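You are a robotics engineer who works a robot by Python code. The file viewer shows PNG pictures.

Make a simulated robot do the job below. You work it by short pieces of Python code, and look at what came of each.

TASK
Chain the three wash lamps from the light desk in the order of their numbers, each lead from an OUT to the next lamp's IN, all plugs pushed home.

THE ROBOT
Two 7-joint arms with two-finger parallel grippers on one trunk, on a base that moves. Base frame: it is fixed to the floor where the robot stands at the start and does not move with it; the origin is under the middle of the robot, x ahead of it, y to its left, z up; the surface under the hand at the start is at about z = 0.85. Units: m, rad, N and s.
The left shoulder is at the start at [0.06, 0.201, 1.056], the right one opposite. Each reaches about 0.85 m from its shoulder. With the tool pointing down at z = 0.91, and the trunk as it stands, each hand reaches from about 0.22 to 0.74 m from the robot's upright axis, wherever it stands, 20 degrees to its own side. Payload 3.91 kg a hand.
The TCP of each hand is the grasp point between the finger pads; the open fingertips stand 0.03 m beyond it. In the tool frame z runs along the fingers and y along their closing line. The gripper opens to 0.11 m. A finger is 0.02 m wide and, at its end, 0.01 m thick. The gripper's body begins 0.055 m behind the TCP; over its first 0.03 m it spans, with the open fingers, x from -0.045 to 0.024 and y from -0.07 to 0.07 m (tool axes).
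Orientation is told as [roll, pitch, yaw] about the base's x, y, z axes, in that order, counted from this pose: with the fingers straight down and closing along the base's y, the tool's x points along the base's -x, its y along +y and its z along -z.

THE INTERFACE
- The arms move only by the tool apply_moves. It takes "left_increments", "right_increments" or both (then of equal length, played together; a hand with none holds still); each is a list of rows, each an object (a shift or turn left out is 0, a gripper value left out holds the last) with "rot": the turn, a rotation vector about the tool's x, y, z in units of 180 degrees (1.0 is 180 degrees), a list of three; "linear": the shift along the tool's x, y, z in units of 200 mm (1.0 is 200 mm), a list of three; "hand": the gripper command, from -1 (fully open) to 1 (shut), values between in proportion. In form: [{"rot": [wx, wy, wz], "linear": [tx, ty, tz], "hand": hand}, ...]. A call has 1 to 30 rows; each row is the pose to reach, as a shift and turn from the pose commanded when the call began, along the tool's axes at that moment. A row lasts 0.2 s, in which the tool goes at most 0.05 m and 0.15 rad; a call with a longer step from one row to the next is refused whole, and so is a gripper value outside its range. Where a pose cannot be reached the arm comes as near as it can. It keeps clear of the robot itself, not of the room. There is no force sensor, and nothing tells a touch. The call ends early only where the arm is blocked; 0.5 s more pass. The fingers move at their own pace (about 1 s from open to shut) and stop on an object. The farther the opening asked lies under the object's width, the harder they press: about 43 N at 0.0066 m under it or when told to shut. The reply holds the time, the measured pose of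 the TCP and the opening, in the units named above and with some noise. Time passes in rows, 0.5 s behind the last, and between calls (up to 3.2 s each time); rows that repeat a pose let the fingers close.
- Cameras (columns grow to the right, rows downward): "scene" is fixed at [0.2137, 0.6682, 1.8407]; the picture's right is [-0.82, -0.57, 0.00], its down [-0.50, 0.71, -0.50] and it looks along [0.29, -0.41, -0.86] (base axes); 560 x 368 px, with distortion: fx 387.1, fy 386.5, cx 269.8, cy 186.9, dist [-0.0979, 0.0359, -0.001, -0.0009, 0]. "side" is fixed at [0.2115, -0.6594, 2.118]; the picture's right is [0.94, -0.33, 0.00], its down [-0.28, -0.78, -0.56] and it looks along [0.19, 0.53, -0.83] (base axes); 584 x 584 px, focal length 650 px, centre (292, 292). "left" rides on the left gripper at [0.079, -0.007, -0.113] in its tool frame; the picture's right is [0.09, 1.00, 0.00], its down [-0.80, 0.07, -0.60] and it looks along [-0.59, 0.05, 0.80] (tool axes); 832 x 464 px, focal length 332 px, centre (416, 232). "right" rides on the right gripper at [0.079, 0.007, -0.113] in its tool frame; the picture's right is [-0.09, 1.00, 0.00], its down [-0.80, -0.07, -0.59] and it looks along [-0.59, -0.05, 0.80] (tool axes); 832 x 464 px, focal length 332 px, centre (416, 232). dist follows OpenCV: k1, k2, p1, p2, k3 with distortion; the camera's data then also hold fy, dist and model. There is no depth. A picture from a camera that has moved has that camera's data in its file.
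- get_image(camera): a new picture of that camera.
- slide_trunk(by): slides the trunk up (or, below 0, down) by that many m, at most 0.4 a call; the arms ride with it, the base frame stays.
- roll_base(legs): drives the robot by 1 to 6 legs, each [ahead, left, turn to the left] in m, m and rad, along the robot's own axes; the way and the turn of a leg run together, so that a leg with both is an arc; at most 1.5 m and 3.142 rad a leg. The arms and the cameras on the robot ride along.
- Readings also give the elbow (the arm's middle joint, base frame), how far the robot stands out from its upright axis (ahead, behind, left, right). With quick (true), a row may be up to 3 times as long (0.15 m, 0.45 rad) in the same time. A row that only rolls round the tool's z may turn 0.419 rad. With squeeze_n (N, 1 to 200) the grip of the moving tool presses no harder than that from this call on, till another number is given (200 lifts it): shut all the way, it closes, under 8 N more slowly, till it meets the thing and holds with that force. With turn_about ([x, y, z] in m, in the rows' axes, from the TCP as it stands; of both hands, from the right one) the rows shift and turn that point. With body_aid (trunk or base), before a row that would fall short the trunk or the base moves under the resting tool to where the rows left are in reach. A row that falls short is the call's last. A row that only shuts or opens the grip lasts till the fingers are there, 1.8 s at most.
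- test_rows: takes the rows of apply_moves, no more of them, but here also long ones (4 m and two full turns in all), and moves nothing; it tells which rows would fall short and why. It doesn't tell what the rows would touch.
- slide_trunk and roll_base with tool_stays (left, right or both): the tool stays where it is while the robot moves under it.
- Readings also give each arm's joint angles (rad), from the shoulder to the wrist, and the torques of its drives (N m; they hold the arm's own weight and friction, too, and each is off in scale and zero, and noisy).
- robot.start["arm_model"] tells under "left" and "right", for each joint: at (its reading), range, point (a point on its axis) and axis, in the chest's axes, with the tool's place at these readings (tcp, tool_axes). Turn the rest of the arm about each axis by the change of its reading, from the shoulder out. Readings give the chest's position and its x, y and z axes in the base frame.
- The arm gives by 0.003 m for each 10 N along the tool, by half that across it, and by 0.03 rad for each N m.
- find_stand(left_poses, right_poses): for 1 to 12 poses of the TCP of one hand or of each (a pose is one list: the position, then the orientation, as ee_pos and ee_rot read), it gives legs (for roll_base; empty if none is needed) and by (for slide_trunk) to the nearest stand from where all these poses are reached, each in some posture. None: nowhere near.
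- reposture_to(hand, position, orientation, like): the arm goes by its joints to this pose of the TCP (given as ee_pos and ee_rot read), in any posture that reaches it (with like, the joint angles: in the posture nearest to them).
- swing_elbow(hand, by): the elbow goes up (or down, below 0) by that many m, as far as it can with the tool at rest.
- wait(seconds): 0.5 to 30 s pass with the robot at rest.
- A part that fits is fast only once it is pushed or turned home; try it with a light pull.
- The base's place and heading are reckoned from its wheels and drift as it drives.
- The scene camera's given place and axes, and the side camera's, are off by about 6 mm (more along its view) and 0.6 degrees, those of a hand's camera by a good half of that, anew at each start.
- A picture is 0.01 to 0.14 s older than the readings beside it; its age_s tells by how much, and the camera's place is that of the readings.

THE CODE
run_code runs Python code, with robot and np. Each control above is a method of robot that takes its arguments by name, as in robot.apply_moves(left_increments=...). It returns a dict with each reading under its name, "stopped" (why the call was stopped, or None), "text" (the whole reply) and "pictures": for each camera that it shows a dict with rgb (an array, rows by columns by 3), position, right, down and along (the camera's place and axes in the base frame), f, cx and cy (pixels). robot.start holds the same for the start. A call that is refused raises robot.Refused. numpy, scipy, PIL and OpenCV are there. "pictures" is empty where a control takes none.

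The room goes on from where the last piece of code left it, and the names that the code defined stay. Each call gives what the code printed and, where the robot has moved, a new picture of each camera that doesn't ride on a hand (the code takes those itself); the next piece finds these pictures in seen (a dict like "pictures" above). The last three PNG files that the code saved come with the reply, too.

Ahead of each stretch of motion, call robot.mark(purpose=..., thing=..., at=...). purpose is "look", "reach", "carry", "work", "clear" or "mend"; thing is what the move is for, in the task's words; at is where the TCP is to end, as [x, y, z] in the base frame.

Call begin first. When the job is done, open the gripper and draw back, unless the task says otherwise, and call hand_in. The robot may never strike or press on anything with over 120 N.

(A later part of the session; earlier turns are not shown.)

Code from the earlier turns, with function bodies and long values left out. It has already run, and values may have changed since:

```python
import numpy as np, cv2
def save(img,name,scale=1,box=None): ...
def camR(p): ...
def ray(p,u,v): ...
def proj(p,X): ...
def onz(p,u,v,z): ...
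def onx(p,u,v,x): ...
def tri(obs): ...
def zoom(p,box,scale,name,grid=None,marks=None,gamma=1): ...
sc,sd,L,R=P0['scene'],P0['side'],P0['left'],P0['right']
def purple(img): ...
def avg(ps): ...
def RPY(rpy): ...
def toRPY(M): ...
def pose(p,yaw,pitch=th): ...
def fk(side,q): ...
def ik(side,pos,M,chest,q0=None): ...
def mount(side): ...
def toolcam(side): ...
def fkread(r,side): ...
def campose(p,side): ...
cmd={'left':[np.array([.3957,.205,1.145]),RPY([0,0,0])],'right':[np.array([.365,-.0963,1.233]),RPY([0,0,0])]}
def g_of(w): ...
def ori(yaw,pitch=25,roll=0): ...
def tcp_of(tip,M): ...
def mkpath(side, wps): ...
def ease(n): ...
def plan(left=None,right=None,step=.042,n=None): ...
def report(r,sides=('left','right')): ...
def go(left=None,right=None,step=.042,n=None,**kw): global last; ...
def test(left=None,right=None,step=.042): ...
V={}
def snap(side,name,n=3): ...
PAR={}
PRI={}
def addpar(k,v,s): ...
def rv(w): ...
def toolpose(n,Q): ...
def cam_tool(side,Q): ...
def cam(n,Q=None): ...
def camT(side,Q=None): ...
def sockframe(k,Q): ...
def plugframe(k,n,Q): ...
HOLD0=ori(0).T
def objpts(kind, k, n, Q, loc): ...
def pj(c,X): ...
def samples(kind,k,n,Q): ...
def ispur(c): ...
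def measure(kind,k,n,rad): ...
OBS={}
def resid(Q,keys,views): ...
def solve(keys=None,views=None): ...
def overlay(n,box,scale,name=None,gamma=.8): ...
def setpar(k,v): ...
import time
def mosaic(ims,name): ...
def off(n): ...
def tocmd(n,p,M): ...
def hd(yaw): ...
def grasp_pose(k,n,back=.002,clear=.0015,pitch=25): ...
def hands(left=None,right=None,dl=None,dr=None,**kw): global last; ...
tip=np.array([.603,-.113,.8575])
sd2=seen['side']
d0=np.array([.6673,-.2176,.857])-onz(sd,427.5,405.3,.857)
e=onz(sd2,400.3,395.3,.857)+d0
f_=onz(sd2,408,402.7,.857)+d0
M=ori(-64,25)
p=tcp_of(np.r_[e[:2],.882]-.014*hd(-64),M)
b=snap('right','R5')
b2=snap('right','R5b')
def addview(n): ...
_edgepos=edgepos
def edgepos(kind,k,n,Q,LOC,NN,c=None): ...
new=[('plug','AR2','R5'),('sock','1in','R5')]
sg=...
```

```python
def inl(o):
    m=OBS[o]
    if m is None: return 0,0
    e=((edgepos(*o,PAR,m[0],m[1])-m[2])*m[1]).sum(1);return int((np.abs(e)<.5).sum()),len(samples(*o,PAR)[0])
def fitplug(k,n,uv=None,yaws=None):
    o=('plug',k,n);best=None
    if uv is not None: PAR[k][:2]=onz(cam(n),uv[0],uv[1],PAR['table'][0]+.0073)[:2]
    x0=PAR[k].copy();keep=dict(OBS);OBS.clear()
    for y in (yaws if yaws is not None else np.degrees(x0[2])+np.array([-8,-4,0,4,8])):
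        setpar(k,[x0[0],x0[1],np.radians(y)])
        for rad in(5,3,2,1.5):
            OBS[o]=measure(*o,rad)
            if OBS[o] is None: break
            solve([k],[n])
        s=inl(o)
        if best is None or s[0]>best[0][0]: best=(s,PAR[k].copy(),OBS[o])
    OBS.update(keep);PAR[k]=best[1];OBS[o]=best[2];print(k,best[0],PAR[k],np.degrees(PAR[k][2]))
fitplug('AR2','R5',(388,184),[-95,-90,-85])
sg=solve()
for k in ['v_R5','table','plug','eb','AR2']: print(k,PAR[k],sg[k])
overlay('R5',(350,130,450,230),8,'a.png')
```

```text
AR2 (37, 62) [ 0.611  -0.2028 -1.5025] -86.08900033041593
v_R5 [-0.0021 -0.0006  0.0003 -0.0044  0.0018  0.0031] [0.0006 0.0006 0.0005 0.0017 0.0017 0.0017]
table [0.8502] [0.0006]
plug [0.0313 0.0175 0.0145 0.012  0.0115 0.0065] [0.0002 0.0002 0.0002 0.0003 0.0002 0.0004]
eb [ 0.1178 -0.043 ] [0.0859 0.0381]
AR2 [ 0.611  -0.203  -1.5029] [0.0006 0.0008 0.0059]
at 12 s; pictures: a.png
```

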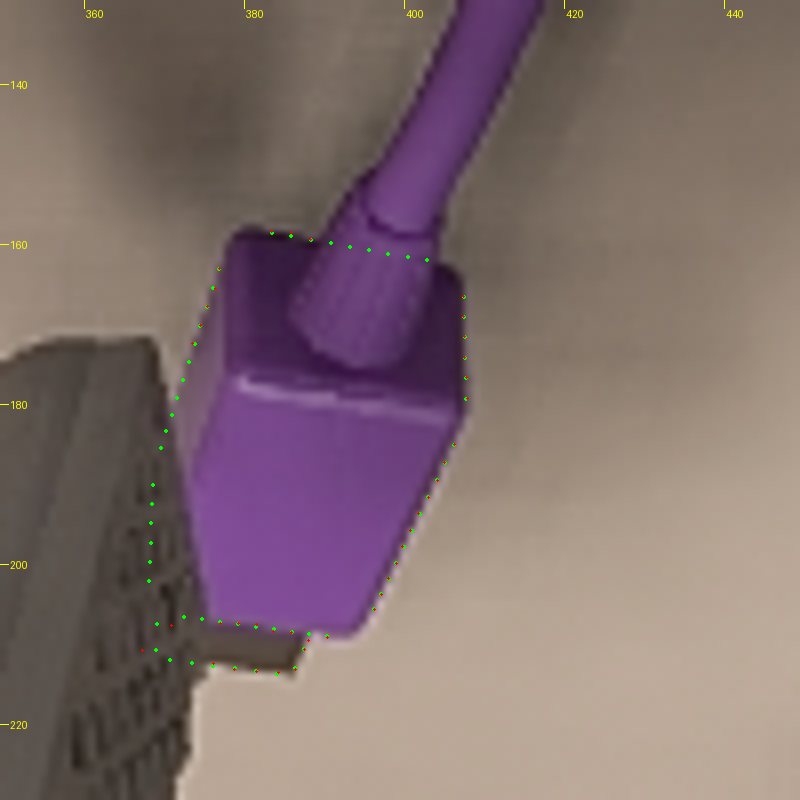

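```python
pR,MR=grasp_pose('AR2','R5',clear=.0012)
pR=pR+[-.0007,0,0];MR=ori(-86,25)
robot.mark(purpose='reach',thing='first lead (right plug)',at=list(map(float,pR)))
r=go(right=[(pR+[0,.003,.017],MR,g_of(.04)),(pR,MR,g_of(.036))],step=.03)
b=snap('right','R6');addview('R6');setpar('v_R6',PAR['v_R5']*.5)
o=('plug','AR2','R6')
for rad in(6,3,1.5):
    OBS[o]=measure(*o,rad);solve(['v_R6'],['R6'])
def intool(k,n):
    t,M=toolpose(n,PAR);o,Mp=plugframe(k,n,PAR)
    return np.r_[M.T@(o-t),cv2.Rodrigues(HOLD0.T@M.T@Mp)[0].ravel()]
def rel(k,n):
    v=intool(k,n);print(k,'from fingertip (fwd,left,up) mm',(HOLD0.T@(v[:3]-[0,0,.03])*1e3).round(1),'rot deg',np.degrees(v[3:]).round(1))
rel('AR2','R6');rel('AL','L2');print(inl(o),PAR['v_R6'])
t,M=toolpose('R6',PAR);print('corner',(t+M@[.01,0,.03])[2]-PAR['table'][0])
overlay('R6',(330,110,500,260),5,'a.png')
```

```text
t 13.8 stopped None
right cmd [ 0.6126 -0.1875  0.8818] read-cmd mm [-1.5 -0.7  0.6] fk-cmd [-3.1 -1.7  1.6] rot [-0.003  0.003  0.004] w 0.0358 tq [-8.12, -24.13, -0.29, -4.54, -0.51, 0.17, -0.06]
AR2 from fingertip (fwd,left,up) mm [ 1.6 -0.4  1.8] rot deg [ 0.2  0.2 -0.3]
AL from fingertip (fwd,left,up) mm [3.1 0.9 0.8] rot deg [ 0.1 -0.1 -0.3]
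(62, 76) [-0.001  -0.0009  0.0003 -0.0025  0.0018  0.0033]
corner 0.0012005670744386077
at 14 s; pictures: scene, side, a.png
```

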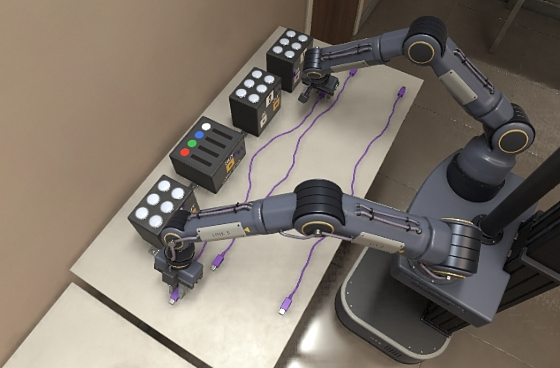

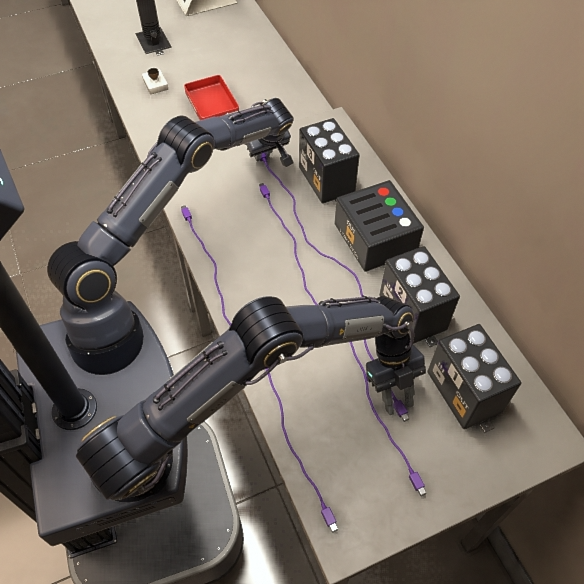

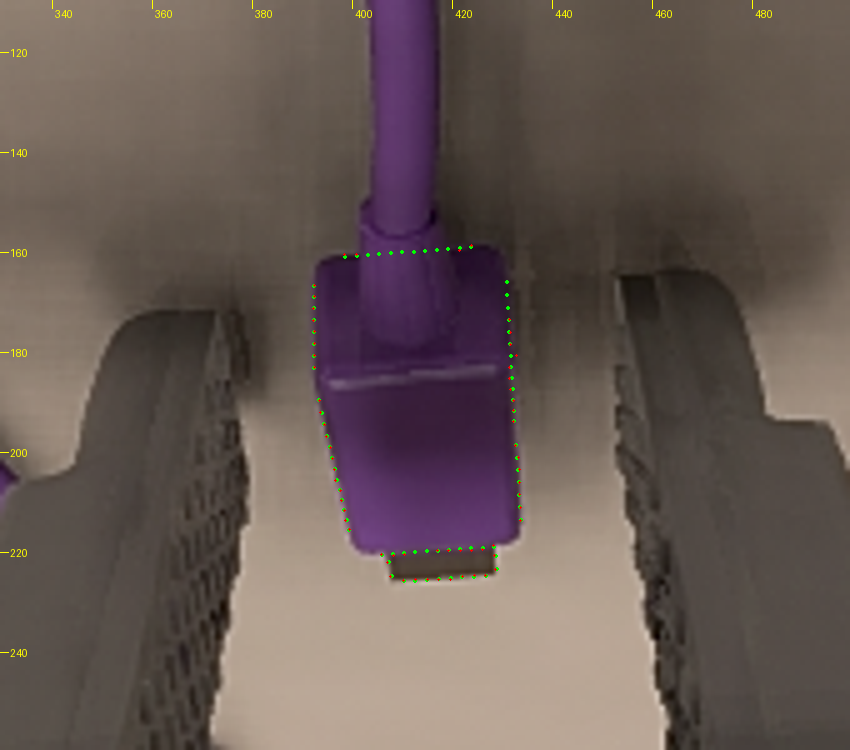

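```python
r=hands(right=1)
b=snap('right','R7')
FY=np.degrees(PAR['face'][0]);print(FY)
setpar('s_dout',[.6727,.2325,0]);PRI['s_dout']=(np.array([.6727,.2325,0]),np.array([.01,.01,.01]))
def T(tip,yaw,pitch=25,g=None):
    M=ori(yaw,pitch);return (tcp_of(tip,M),M,g)
def front(k,gap,dz=0,dy=0):
    o,M=sockframe(k,PAR);return o+M@[-(gap+.030),dy,dz-.0018]
wl=[T([.555,.585,.895],95),T([.515,.48,.975],60),T([.545,.36,.965],22),T([.585,.30,.93],FY+5)]
wr=[T([.607,-.198,.89],-84),T([.565,-.19,.965],-48),T([.595,-.183,.95],-8),T(front('1in',.025)+[.002,.001,-.001],FY)]
test(wl,wr,.036)
zoom(b,(330,110,500,260),5,'a.png',20,gamma=.7)
```

```text
t 14.6 stopped None
right cmd [ 0.6126 -0.1875  0.8818] read-cmd mm [-2.8 -0.7  0.5] fk-cmd [-3.1 -1.6  1.3] rot [-0.    -0.004  0.002] w 0.0167 tq [-8.28, -23.6, -0.44, -4.5, -0.48, 0.14, -0.01]
4.554014485424259
18 rows every row is in reach
at 15 s; pictures: scene, side, a.png
```

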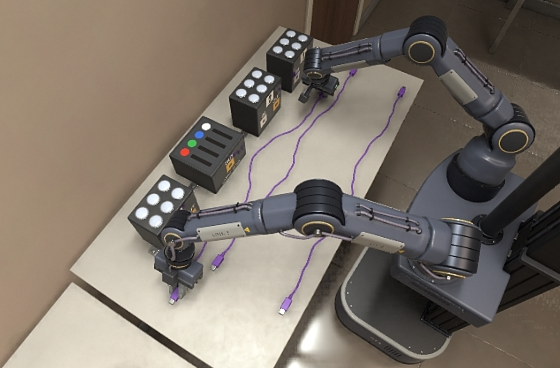

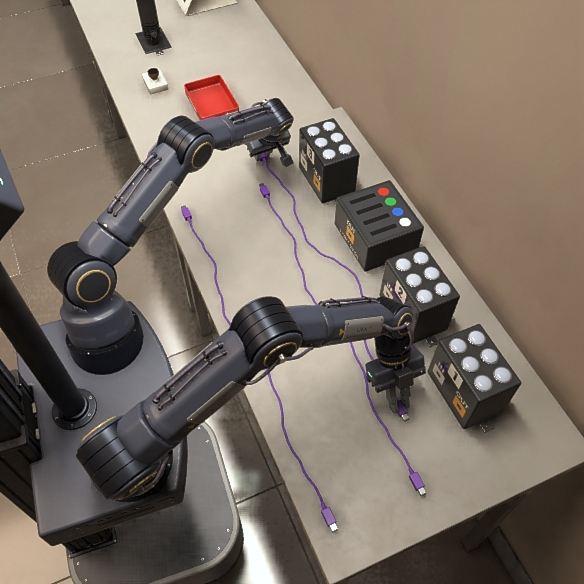

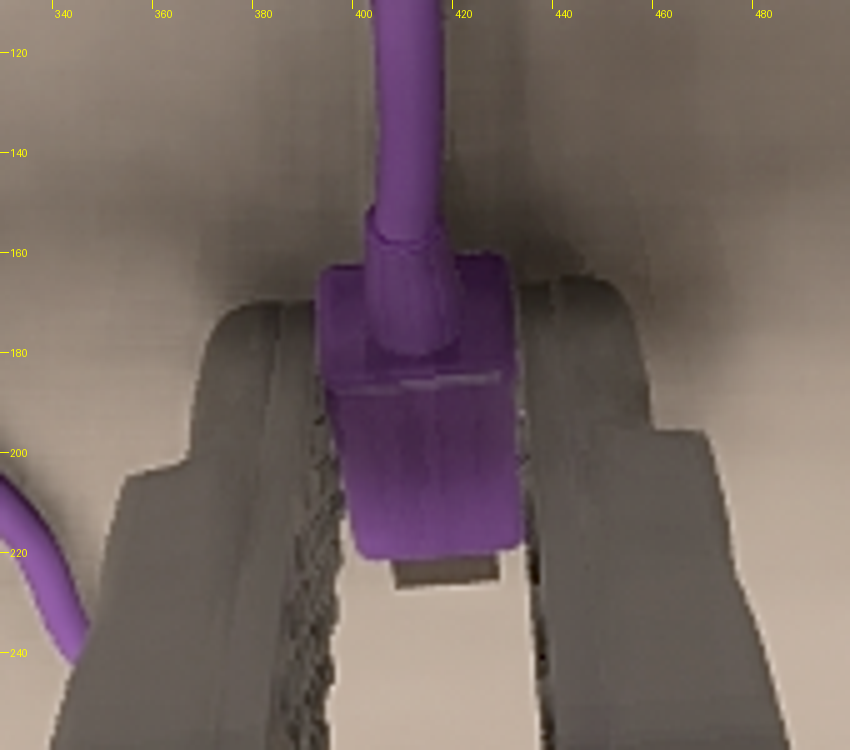

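```python
robot.mark(purpose='carry',thing='first lead (light desk OUT to lamp 1 IN)',at=list(map(float,wl[-1][0])))
r=go(wl,wr,.036)
a=snap('left','L8');b=snap('right','R8');addview('L8');addview('R8')
zoom(a,(0,0,832,464),1.6,'a.png',50);zoom(b,(0,0,832,464),1.6,'b.png',50)
```

```text
t 19.4 stopped None
left cmd [0.5725 0.2979 0.9572] read-cmd mm [0.4 0.3 2.3] fk-cmd [-0.9  1.   1.7] rot [-0.007  0.002 -0.001] w 0.017 tq [-5.29, -13.51, 1.84, -4.81, -0.11, -0.62, 0.04]
right cmd [ 0.6409 -0.179   0.9236] read-cmd mm [-1.8 -0.8  0.3] fk-cmd [-2.2 -0.7  1.3] rot [-0.     0.001 -0.001] w 0.0169 tq [-7.88, -22.24, 3.25, -4.5, -0.16, -0.38, -0.02]
at 20 s; pictures: scene, side, a.png, b.png
```

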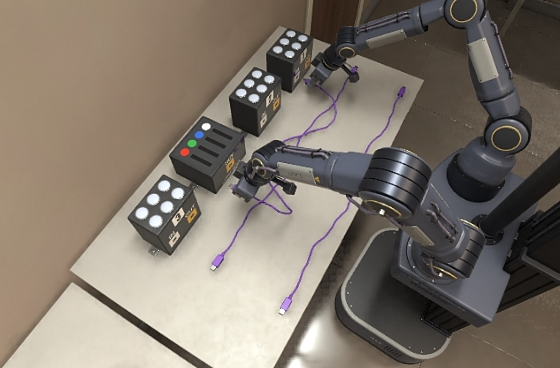

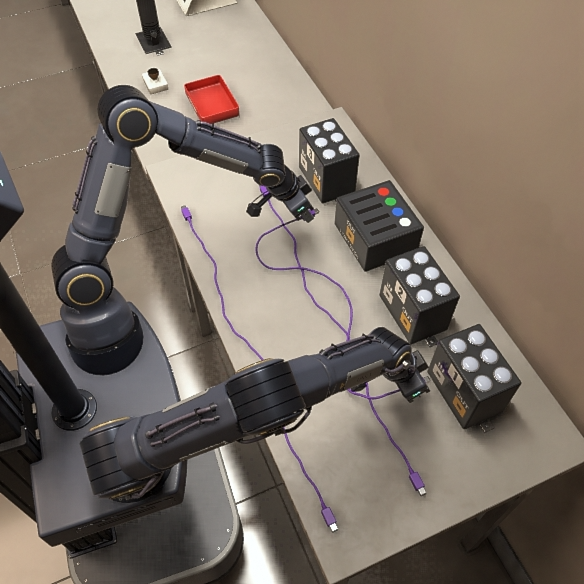

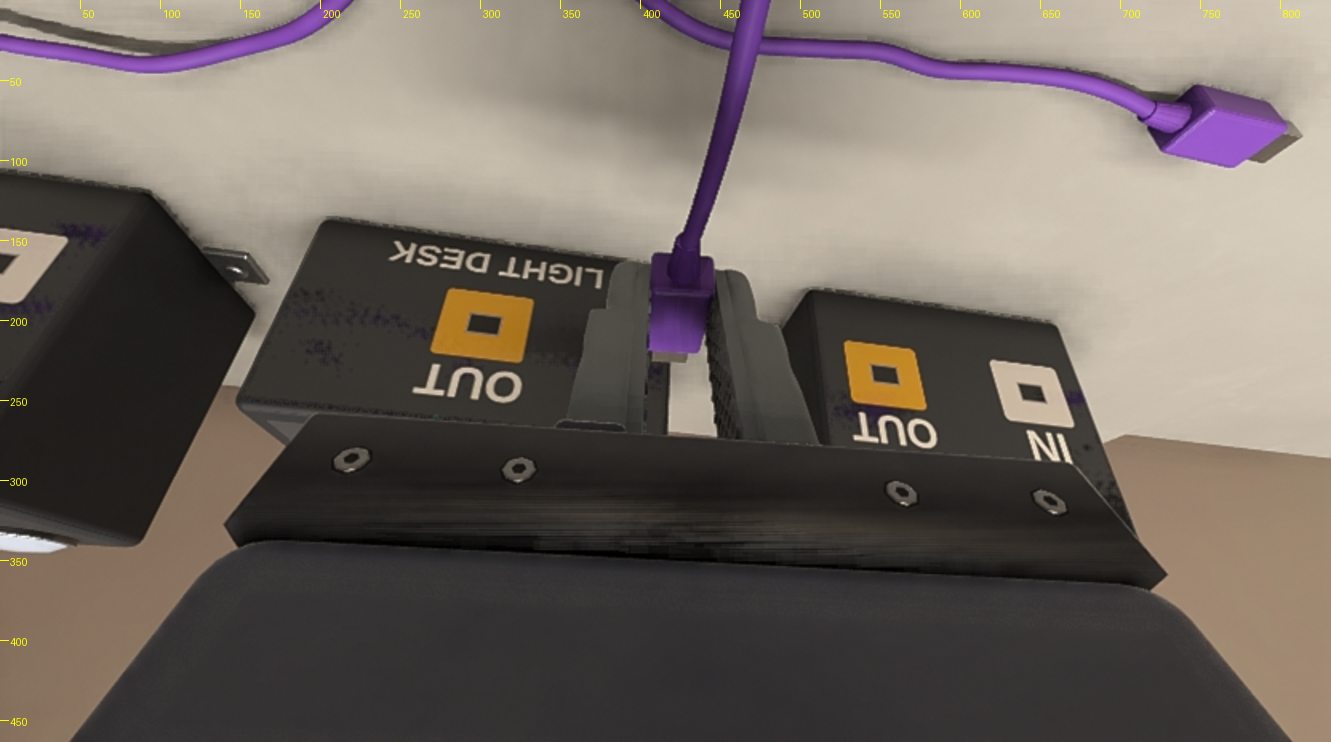

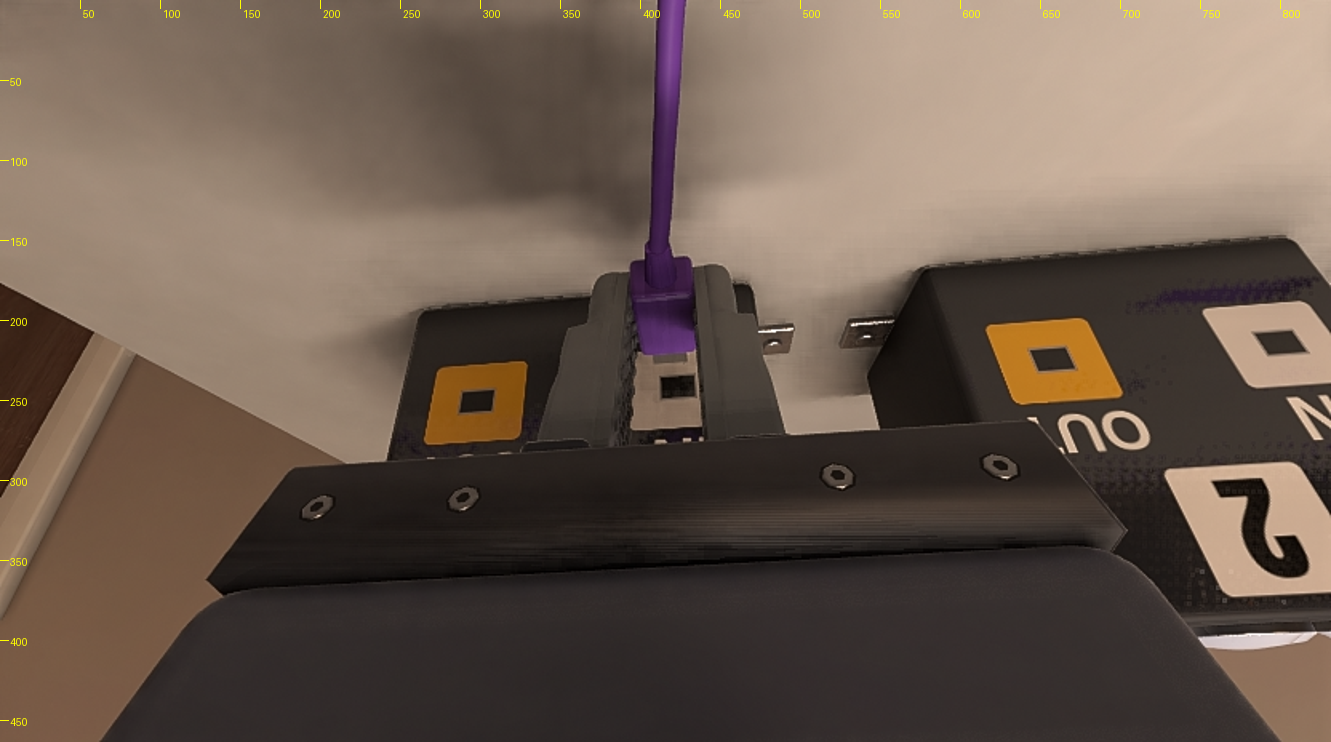

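```python
def addheld(k,v):
    v=np.array(v);v[1]=0;addpar(k,np.r_[v[:3],0,v[4],0],[.0012,.0003,.0008,.008,.015,.008])
addheld('HAL',intool('AL','L2')+np.r_[HOLD0@[-.0005,0,.001],0,0,0]);addheld('HAR',intool('AR2','R6'))
addview('L3');addview('R7')
_resid=resid
addpar('plane',[.69],[.01])
def resid(Q,keys,views):
    r=_resid(Q,keys,views);a=Q['face'][0]
    ex=[(Q['s_'+k][0]*np.cos(a)+Q['s_'+k][1]*np.sin(a)-Q['plane'][0])/(.0003 if k!='dout' else .003) for k in('1out','1in','2out','2in','3out','3in','dout')]
    return np.r_[r,ex]
def fitview(n,objs,keys=(),rads=(7,4,2,1.5)):
    for rad in rads:
        for o in objs: OBS[(o[0],o[1],n)]=measure(o[0],o[1],n,rad if o[0]=='sock' or o[1][0]!='H' else min(rad,3))
        solve(['v_'+n]+list(keys),[n])
    print(n,[(o[1],inl((o[0],o[1],n))) for o in objs])
S_=lambda *ks:[('sock',k) for k in ks]
fitview('L8',S_('3out','3in','2in')+[('plug','BL'),('plug','HAL')],['HAL'])
fitview('L8',S_('dout'),['s_dout'])
fitview('R8',S_('1out','1in','2out','2in')+[('plug','HAR')],['HAR'])
fitview('L3',[('plug','HAL')],[],(2,));fitview('R7',[('plug','HAR')],[],(2,))
t0=time.time();sg=solve();print(time.time()-t0)
for k in PAR:
    if k[0] in 'mopftlesH' or k in('v_L8','v_R8','BL'): print(k,PAR[k],sg[k])
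rel('HAL','L8');rel('HAR','R8')
mosaic([overlay('L8',(260,145,460,245),4),overlay('L8',(515,200,685,280),4)],'a.png')
mosaic([overlay('R8',(255,150,460,290),5),overlay('L8',(700,40,830,120),4)],'b.png')
```

```text
L8 [('3out', (71, 72)), ('3in', (66, 72)), ('2in', (32, 83)), ('BL', (68, 89)), ('HAL', (41, 77))]
L8 [('dout', (78, 78))]
R8 [('1out', (77, 78)), ('1in', (27, 78)), ('2out', (77, 82)), ('2in', (62, 84)), ('HAR', (36, 77))]
L3 [('HAL', (34, 77))]
R7 [('HAR', (42, 77))]
24.096087217330933
m_left [-0.0035 -0.0045  0.0014 -0.0041  0.0041 -0.0059] [0.0003 0.0002 0.0004 0.0012 0.0017 0.0011]
o_left [-0.0002  0.0005  0.0008 -0.0018  0.0002 -0.0004] [0.0005 0.0005 0.0005 0.0011 0.0011 0.0011]
m_right [-0.0007  0.0004  0.001   0.0002 -0.0043  0.002 ] [0.0002 0.0002 0.0004 0.001  0.0012 0.0011]
o_right [-0.0014 -0.0003  0.0008 -0.0009  0.0008 -0.0006] [0.0005 0.0005 0.0005 0.001  0.001  0.001 ]
fing [0.001  0.0097] [0.0001 0.0001]
table [0.8502] [0.0004]
lab [0.0384 0.0344 0.0131 0.0091] [0.0001 0.0001 0.     0.0001]
plug [0.0314 0.0176 0.0147 0.0116 0.0116 0.0071] [0.0002 0.0001 0.0001 0.0002 0.0001 0.0003]
face [0.0828] [0.0009]
sz [0.8996] [0.0004]
s_1out [ 0.7129 -0.2545 -0.0001] [0.0005 0.0005 0.0002]
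s_1in [ 0.706  -0.1744  0.    ] [0.0005 0.0004 0.0002]
s_2out [ 0.6947 -0.0345 -0.0001] [0.0004 0.0003 0.0002]
s_2in [ 0.6878  0.0453 -0.    ] [0.0004 0.0004 0.0002]
s_dout [ 0.6721  0.2348 -0.    ] [0.0007 0.0004 0.0004]
s_3out [0.6564 0.4243 0.0001] [0.0005 0.0006 0.0002]
s_3in [0.6498 0.504  0.0001] [0.0006 0.0007 0.0002]
p4 [ 0.7067 -0.1422] [0.001  0.0009]
p5 [ 0.7184 -0.2896] [0.0012 0.0013]
p6 [ 0.7003 -0.0676] [0.001  0.0006]
BL [0.5316 0.4764 1.623 ] [0.0004 0.0005 0.003 ]
eb [ 0.0554 -0.0382] [0.0597 0.0307]
v_L8 [ 0.0012  0.0003  0.0007 -0.0044  0.0005  0.    ] [0.0005 0.0006 0.0005 0.0013 0.0016 0.0014]
v_R8 [ 0.0003 -0.0009 -0.0004  0.0007  0.002  -0.0022] [0.0005 0.0005 0.0004 0.0013 0.0016 0.0013]
HAL [-0.0029  0.0002  0.0296 -0.0025 -0.0161  0.0059] [0.0003 0.0001 0.0005 0.0058 0.0052 0.0032]
HAR [-0.003  -0.0001  0.0291  0.0023 -0.0014 -0.0089] [0.0003 0.0001 0.0005 0.0056 0.0047 0.0025]
plane [0.6893] [0.0004]
HAL from fingertip (fwd,left,up) mm [2.5 0.2 1.6] rot deg [-0.1 -0.9  0.3]
HAR from fingertip (fwd,left,up) mm [ 2.3 -0.1  2.1] rot deg [ 0.1 -0.1 -0.5]
at 20 s; pictures: a.png, b.png
```

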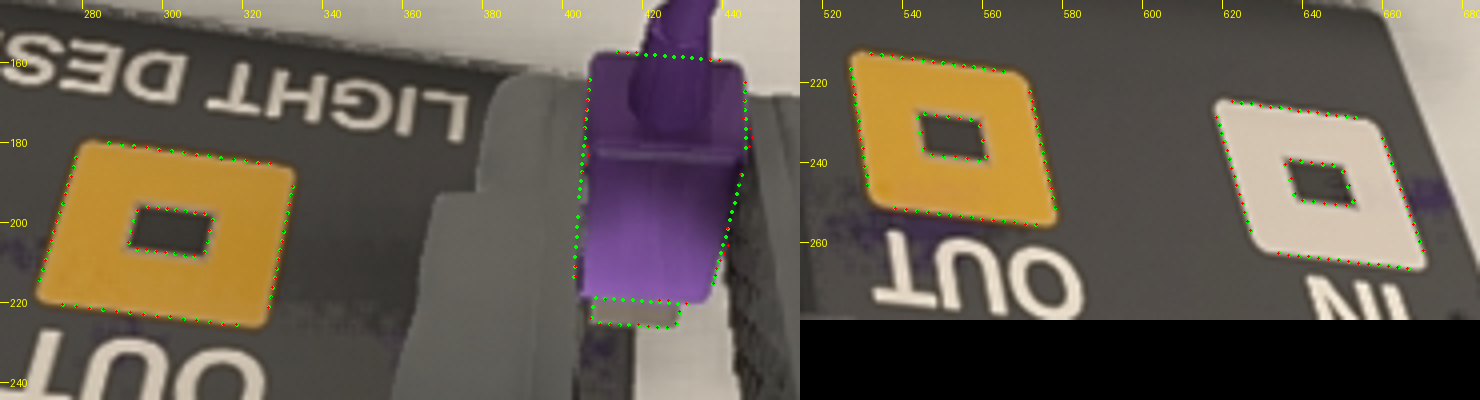

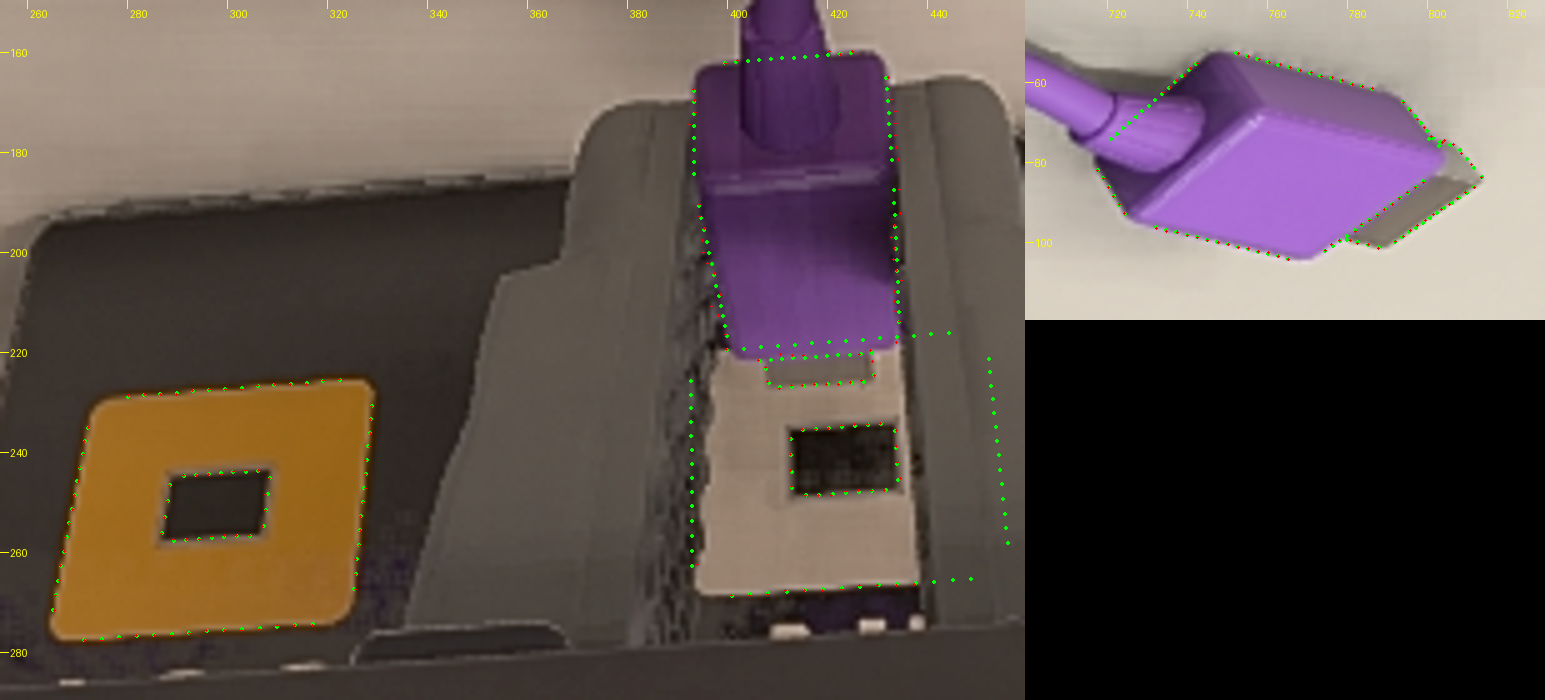

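```python
def err(h,k,n,pr=True):
    o,Mp=plugframe(h,n,PAR);s,Ms=sockframe(k,PAR);d=PAR['plug']
    e=Ms.T@(o+Mp[:,0]*(d[0]/2+d[3])-s);a=cv2.Rodrigues(Ms.T@Mp)[0].ravel()
    if pr: print(h,k,n,'tip (in,left,up) mm',(e*1e3).round(2),'rot deg',np.degrees(a).round(2))
    return e,a
def aim(h,k,n,depth,dy=0,dz=0,rot=1.):
    t,M=toolpose(n,PAR);o,Mp=plugframe(h,n,PAR);s,Ms=sockframe(k,PAR);d=PAR['plug']
    tip=o+Mp[:,0]*(d[0]/2+d[3]);dR=rv(rot*cv2.Rodrigues(Ms@Mp.T)[0].ravel())
    t2=s+Ms@[depth,dy,dz]+dR@(t-tip)
    p,Mc=V[n]['cmd'];return (p+t2-t,dR@Mc,None)
err('HAL','dout','L8');err('HAR','1in','R8')
FY=np.degrees(PAR['face'][0]);NX=hd(FY)
l1=aim('HAL','dout','L8',-.03);l2=aim('HAL','dout','L8',-.008)
r1=aim('HAR','1in','R8',-.018);r2=aim('HAR','1in','R8',-.008)
robot.mark(purpose='carry',thing='first lead (light desk OUT to lamp 1 IN)',at=list(map(float,l2[0])))
r=go([l1,l2],[r1,r2],.018)
a=snap('left','L9');b=snap('right','R9');addview('L9');addview('R9')
setpar('v_L9',PAR['v_L8']*.5);setpar('v_R9',PAR['v_R8'])
fitview('L9',S_('3out','3in','2in','dout')+[('plug','HAL')],['HAL'])
fitview('R9',S_('1out','1in','2out','2in')+[('plug','HAR')],['HAR'])
err('HAL','dout','L9');err('HAR','1in','R9');rel('HAL','L9');rel('HAR','R9')
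mosaic([overlay('L9',(370,145,470,285),6),overlay('R9',(370,145,470,285),6)],'a.png');zoom(a,(0,0,832,464),1.6,'b.png',50)
```

```text
HAL dout L8 tip (in,left,up) mm [-50.8   75.63  33.81] rot deg [-0.45 -0.85  5.13]
HAR 1in R8 tip (in,left,up) mm [-24.33  -0.96  -0.78] rot deg [ 0.13  0.08 -0.86]
t 21.8 stopped None
left cmd [0.6213 0.2297 0.924 ] read-cmd mm [-1.7 -0.2 -1. ] fk-cmd [-2.5  0.1  0.1] rot [0.    0.004 0.001] w 0.017 tq [-6.15, -16.19, 1.58, -4.58, -0.18, -0.59, 0.09]
right cmd [ 0.6571 -0.1773  0.9244] read-cmd mm [-0.3 -0.5  1.2] fk-cmd [-1.9 -0.3  1.8] rot [ 0.002  0.007 -0.001] w 0.0167 tq [-8.03, -22.72, 3.08, -4.43, -0.18, -0.51, 0.01]
L9 [('3out', (72, 80)), ('3in', (18, 81)), ('2in', (80, 86)), ('dout', (25, 82)), ('HAL', (37, 78))]
R9 [('1out', (82, 82)), ('1in', (19, 82)), ('2out', (76, 83)), ('2in', (54, 86)), ('HAR', (32, 77))]
HAL dout L9 tip (in,left,up) mm [-9.97 -0.93 -1.48] rot deg [ 0.31 -0.37  0.13]
HAR 1in R9 tip (in,left,up) mm [-8.34  0.39  0.58] rot deg [ 0.08 -0.28  0.05]
HAL from fingertip (fwd,left,up) mm [2.4 0.2 1.7] rot deg [-0.2 -1.3  0.5]
HAR from fingertip (fwd,left,up) mm [1.9 0.  2.3] rot deg [ 0.1 -0.5 -0.6]
at 22 s; pictures: scene, side, a.png, b.png
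```

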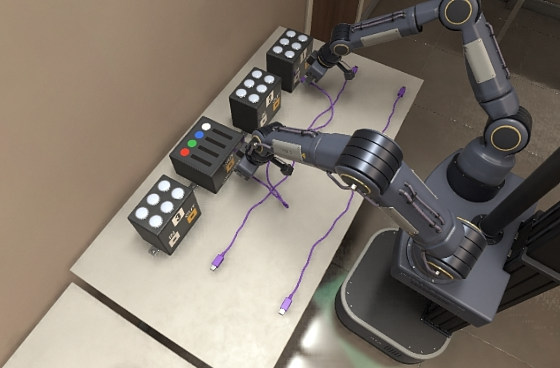

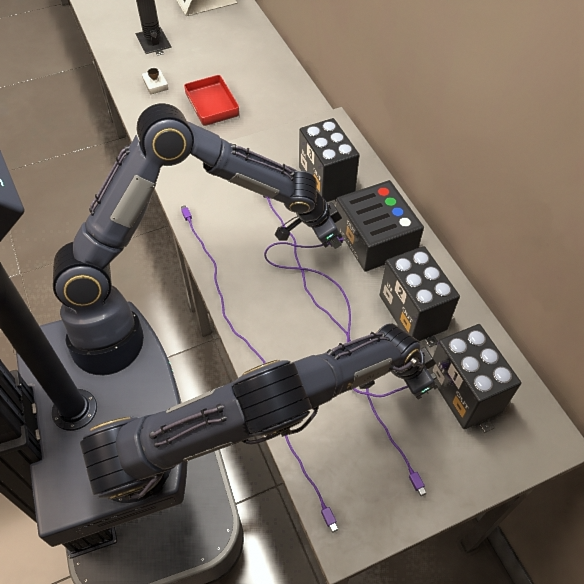

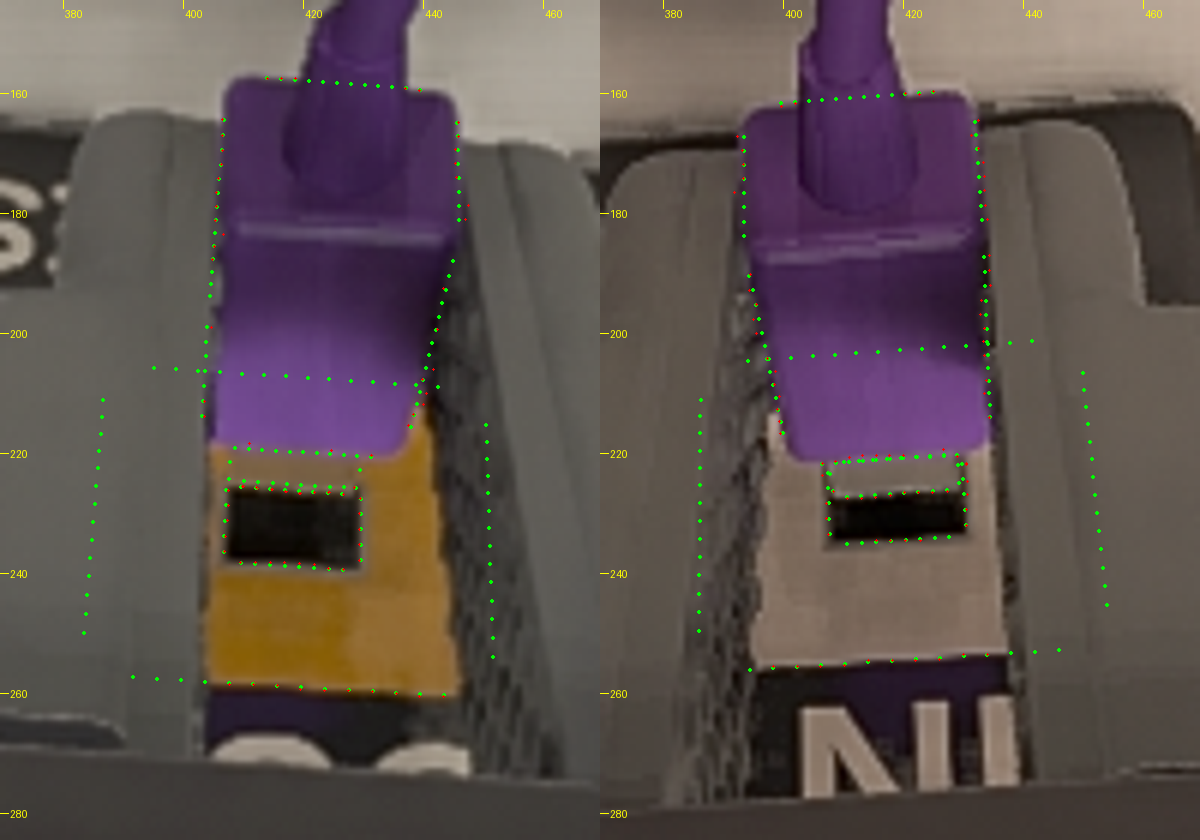

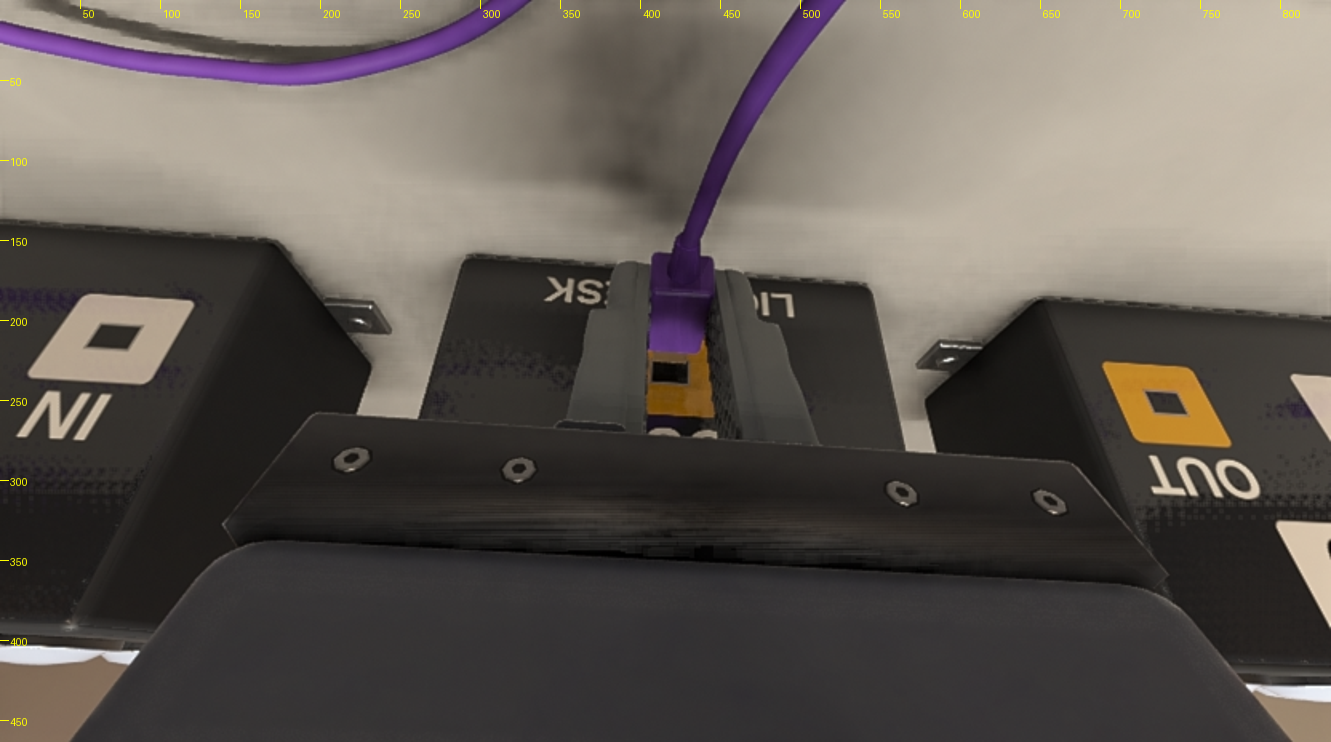

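```python
solve(['HAL','v_L3','v_L8','v_L9','s_dout'],['L3','L8','L9']);solve(['HAR','v_R7','v_R8','v_R9'],['R7','R8','R9'])
err('HAL','dout','L9');err('HAR','1in','R9')
l=aim('HAL','dout','L9',-.002,rot=.5)
robot.mark(purpose='work',thing='first lead into light desk OUT',at=list(map(float,l[0]+.014*NX)))
r=go([l],None,n=2)
def look(side,n,prev,socks,h=None,k=None,fit=False):
    snap(side,n);addview(n);setpar('v_'+n,PAR['v_'+prev])
    fitview(n,S_(*socks))
    if h:
        OBS[('plug',h,n)]=measure('plug',h,n,2);print('held inliers',inl(('plug',h,n)));err(h,k,n)
look('left','L10','L9',['3out','2in','dout'],'HAL','dout')
overlay('L10',(370,145,470,285),6,'a.png')
```

```text
HAL dout L9 tip (in,left,up) mm [-9.68 -0.95 -1.82] rot deg [ 0.26 -0.22  0.09]
HAR 1in R9 tip (in,left,up) mm [-7.98  0.33  0.2 ] rot deg [ 0.13 -0.02  0.1 ]
t 22.7 stopped None
left cmd [0.6289 0.2313 0.9259] read-cmd mm [-1.6 -0.1  0.3] fk-cmd [-3.7  0.   1. ] rot [0.003 0.002 0.002] w 0.017 tq [-5.76, -15.41, 2.13, -4.98, -0.03, -0.44, -0.05]
L10 [('3out', (70, 80)), ('2in', (79, 86)), ('dout', (10, 82))]
held inliers (34, 78)
HAL dout L10 tip (in,left,up) mm [-2.58  0.45  1.33] rot deg [ 0.26 -0.17  0.07]
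at 23 s; pictures: scene, side, a.png
```

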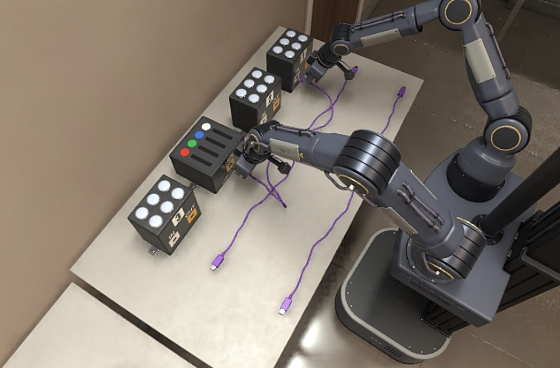

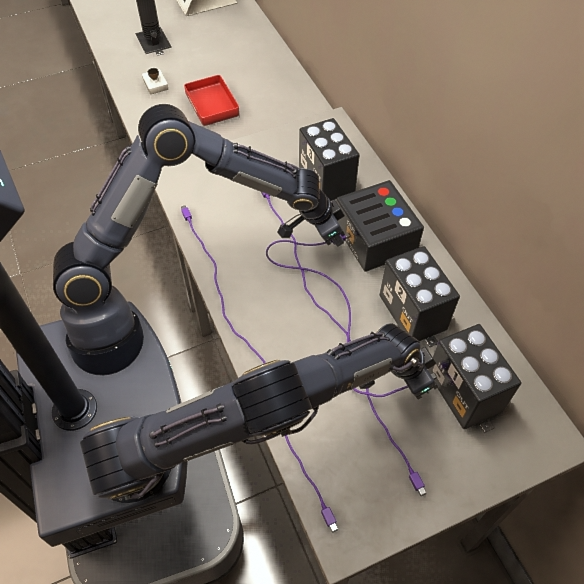

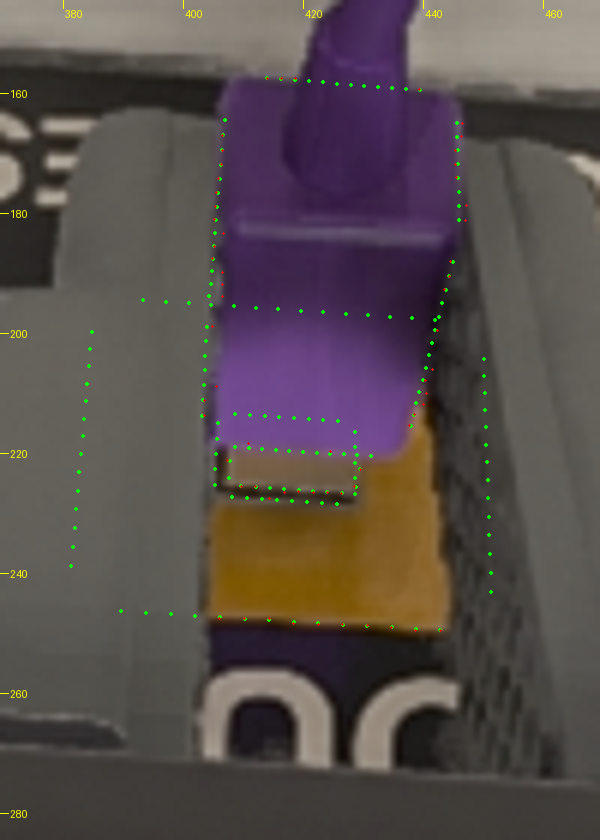

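```python
look('left','L10b','L10',['3out','2in','dout'],'HAL','dout')
print(V['L10b']['position'],V['L10']['position'])
look('right','R10','R9',['1out','2out','2in','1in'],'HAR','1in')
print(V['R10']['position'],V['R9']['position'])
```

```text
L10b [('3out', (70, 80)), ('2in', (79, 86)), ('dout', (10, 82))]
held inliers (35, 78)
HAL dout L10b tip (in,left,up) mm [-2.58  0.44  1.33] rot deg [ 0.27 -0.17  0.07]
[0.5114 0.2131 0.9983] [0.5114 0.2131 0.9983]
R10 [('1out', (82, 82)), ('2out', (75, 83)), ('2in', (55, 86)), ('1in', (20, 82))]
held inliers (30, 77)
HAR 1in R10 tip (in,left,up) mm [-7.83  0.31  0.19] rot deg [ 0.12 -0.03  0.09]
[ 0.5371 -0.1825  0.9958] [ 0.537  -0.1825  0.9958]
at 23 s; pictures: none, as the robot has not moved
```

```python
l0=aim('HAL','dout','L10',-.001,dz=.0002,dy=.0001,rot=0);l1=aim('HAL','dout','L10',.006,dz=.0002,dy=.0001,rot=0)
r=go([l0,l1],None,n=4)
look('left','L11','L10',['3out','2in','dout'],'HAL','dout')
overlay('L11',(370,145,470,285),6,'a.png')
```

```text
t 23.8 stopped None
left cmd [0.6375 0.2317 0.9248] read-cmd mm [-3.2  0.8  0.6] fk-cmd [-3.7  0.3  1.3] rot [0.002 0.004 0.   ] w 0.017 tq [-6.12, -16.8, 1.87, -6.04, -0.25, -1.31, 0.02]
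L11 [('3out', (71, 81)), ('2in', (72, 88)), ('dout', (9, 83))]
held inliers (21, 78)
HAL dout L11 tip (in,left,up) mm [ 5.31  0.45 -0.44] rot deg [0.21 0.02 0.11]
at 24 s; pictures: scene, side, a.png
```

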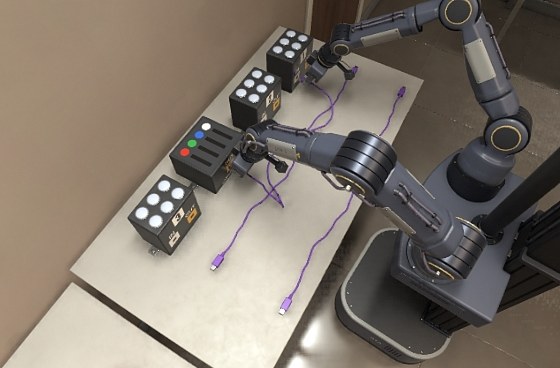

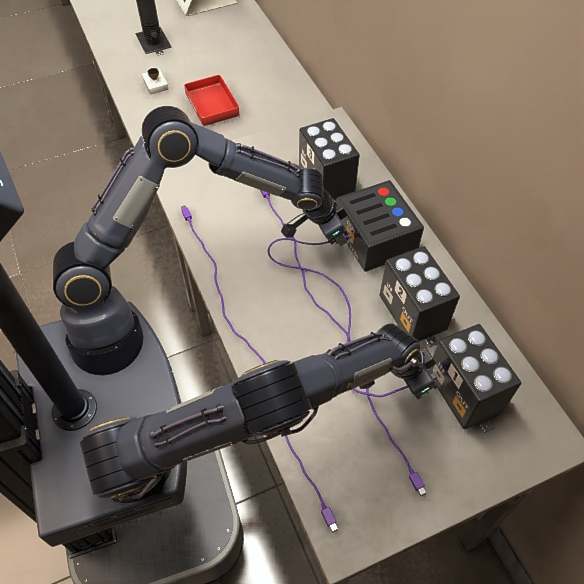

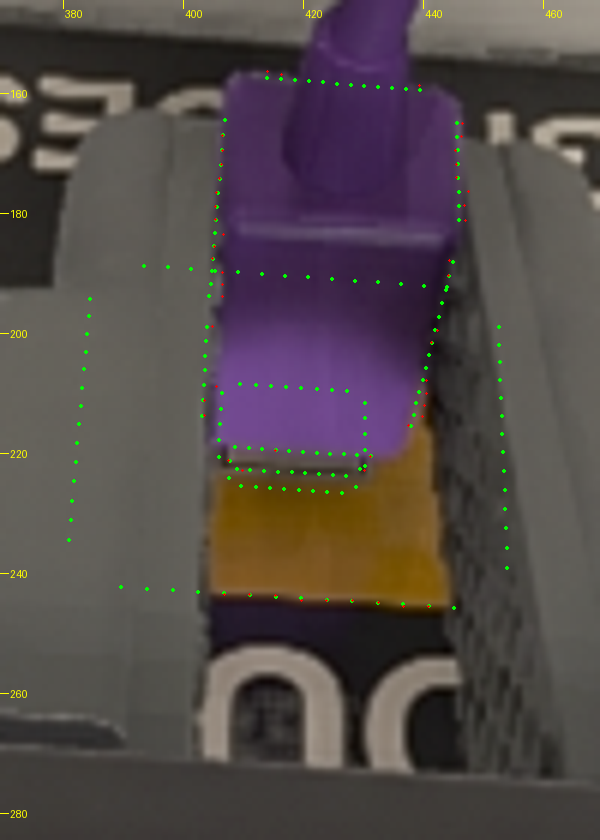

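```python
p=cmd['left'][0]+NX*.0095
r=go([(p,cmd['left'][1],None)],None,n=4)
look('left','L12','L11',['3out','2in','dout'],'HAL','dout')
mosaic([overlay('L12',(370,145,470,285),6),zoom(robot.get_image(camera='right')['pictures']['right'],(632,80,832,280),4)],'a.png')
```

```text
t 25.0 stopped None
left cmd [0.647  0.2325 0.9248] read-cmd mm [-4.9  0.9  0.6] fk-cmd [-5.6  0.2  1.3] rot [0.004 0.01  0.005] w 0.017 tq [-7.53, -16.4, 1.94, -7.77, -0.52, -2.62, 0.02]
L12 [('3out', (72, 84)), ('2in', (66, 89)), ('dout', (0, 0))]
held inliers (31, 78)
HAL dout L12 tip (in,left,up) mm [12.73  0.18 -0.59] rot deg [0.34 0.31 0.14]
Traceback (most recent call last):
  File "code28", line 5, in <module>
    mosaic([overlay('L12',(370,145,470,285),6),zoom(robot.get_image(camera='right')['pictures']['right'],(632,80,832,280),4)],'a.png')
                                               ~~~~^^^^^^^^^^^^^^^^^^^^^^^^^^^^^^^^^^^^^^^^^^^^^^^^^^^^^^^^^^^^^^^^^^^^^^^^^
TypeError: zoom() missing 1 required positional argument: 'name'
at 25 s; pictures: scene, side
```

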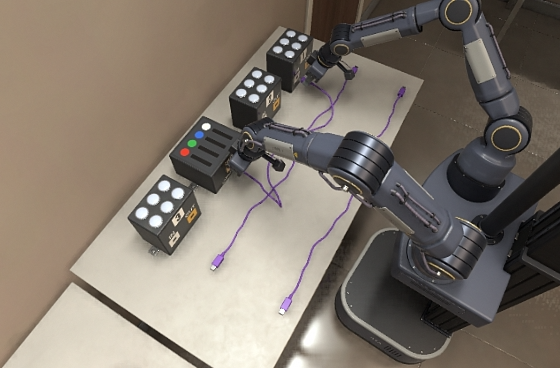

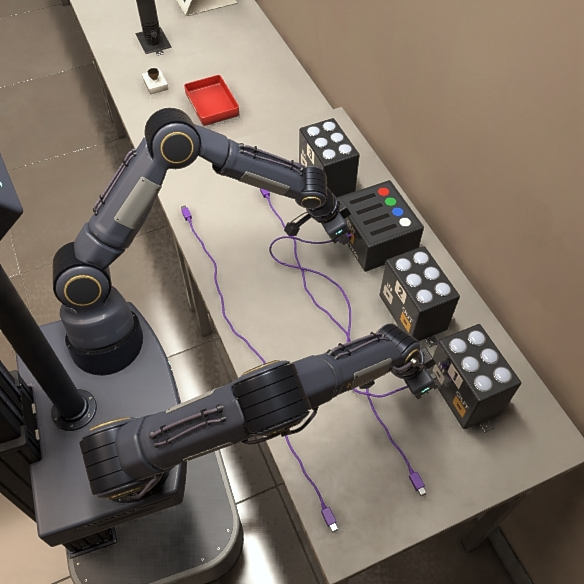

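```python
def jac(side,q):
    p,M,_=fk(side,q);J=[]
    for i in range(7):
        d=np.zeros(7);d[i]=1e-5;p2,M2,_=fk(side,q+d);J.append(((p2+.03*M2[:,2])-(p+.03*M[:,2]))/1e-5)
    return np.array(J)
def force(side,r,r0):
    J=jac(side,np.array(r[side+'_joint angles']));dt=np.array(r[side+'_joint torques'])-np.array(r0[side+'_joint torques'])
    print('J',J.round(2).tolist(),'dt',dt)
    w=1/np.array([.5,.8,.4,.4,.1,.1,.05])
    for sgn in (np.ones(7),):
        F=np.linalg.lstsq(J*w[:,None],dt*w*sgn,rcond=None)[0];print('F',F.round(1),'res',(J@F-dt).round(2))
force('left',V['L11']['read'],V['L10']['read']);force('left',V['L12']['read'],V['L10']['read'])
mosaic([overlay('L12',(370,145,470,285),6),zoom(V['L12'],(370,145,470,285),6,None,gamma=.7)],'a.png')
```

```text
J [[-0.08, 0.55, -0.2], [-0.13, -0.2, -0.55], [0.06, -0.51, 0.11], [-0.38, -0.11, -0.33], [-0.04, -0.12, -0.02], [-0.2, 0.09, -0.09], [0.0, -0.0, 0.0]] dt [-0.36 -1.39 -0.26 -1.06 -0.22 -0.87  0.07]
F [ 4.2  0.3 -0.1] res [ 0.2   0.82  0.33 -0.55  0.    0.06 -0.07]
J [[-0.08, 0.56, -0.2], [-0.14, -0.2, -0.56], [0.06, -0.51, 0.11], [-0.38, -0.12, -0.33], [-0.04, -0.13, -0.02], [-0.2, 0.08, -0.08], [0.0, -0.0, 0.0]] dt [-1.77 -0.99 -0.19 -2.79 -0.49 -2.18  0.07]
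F [11.2 -0.2 -1.9] res [ 1.11  0.56  0.71 -0.75  0.08  0.06 -0.07]
at 25 s; pictures: a.png
```

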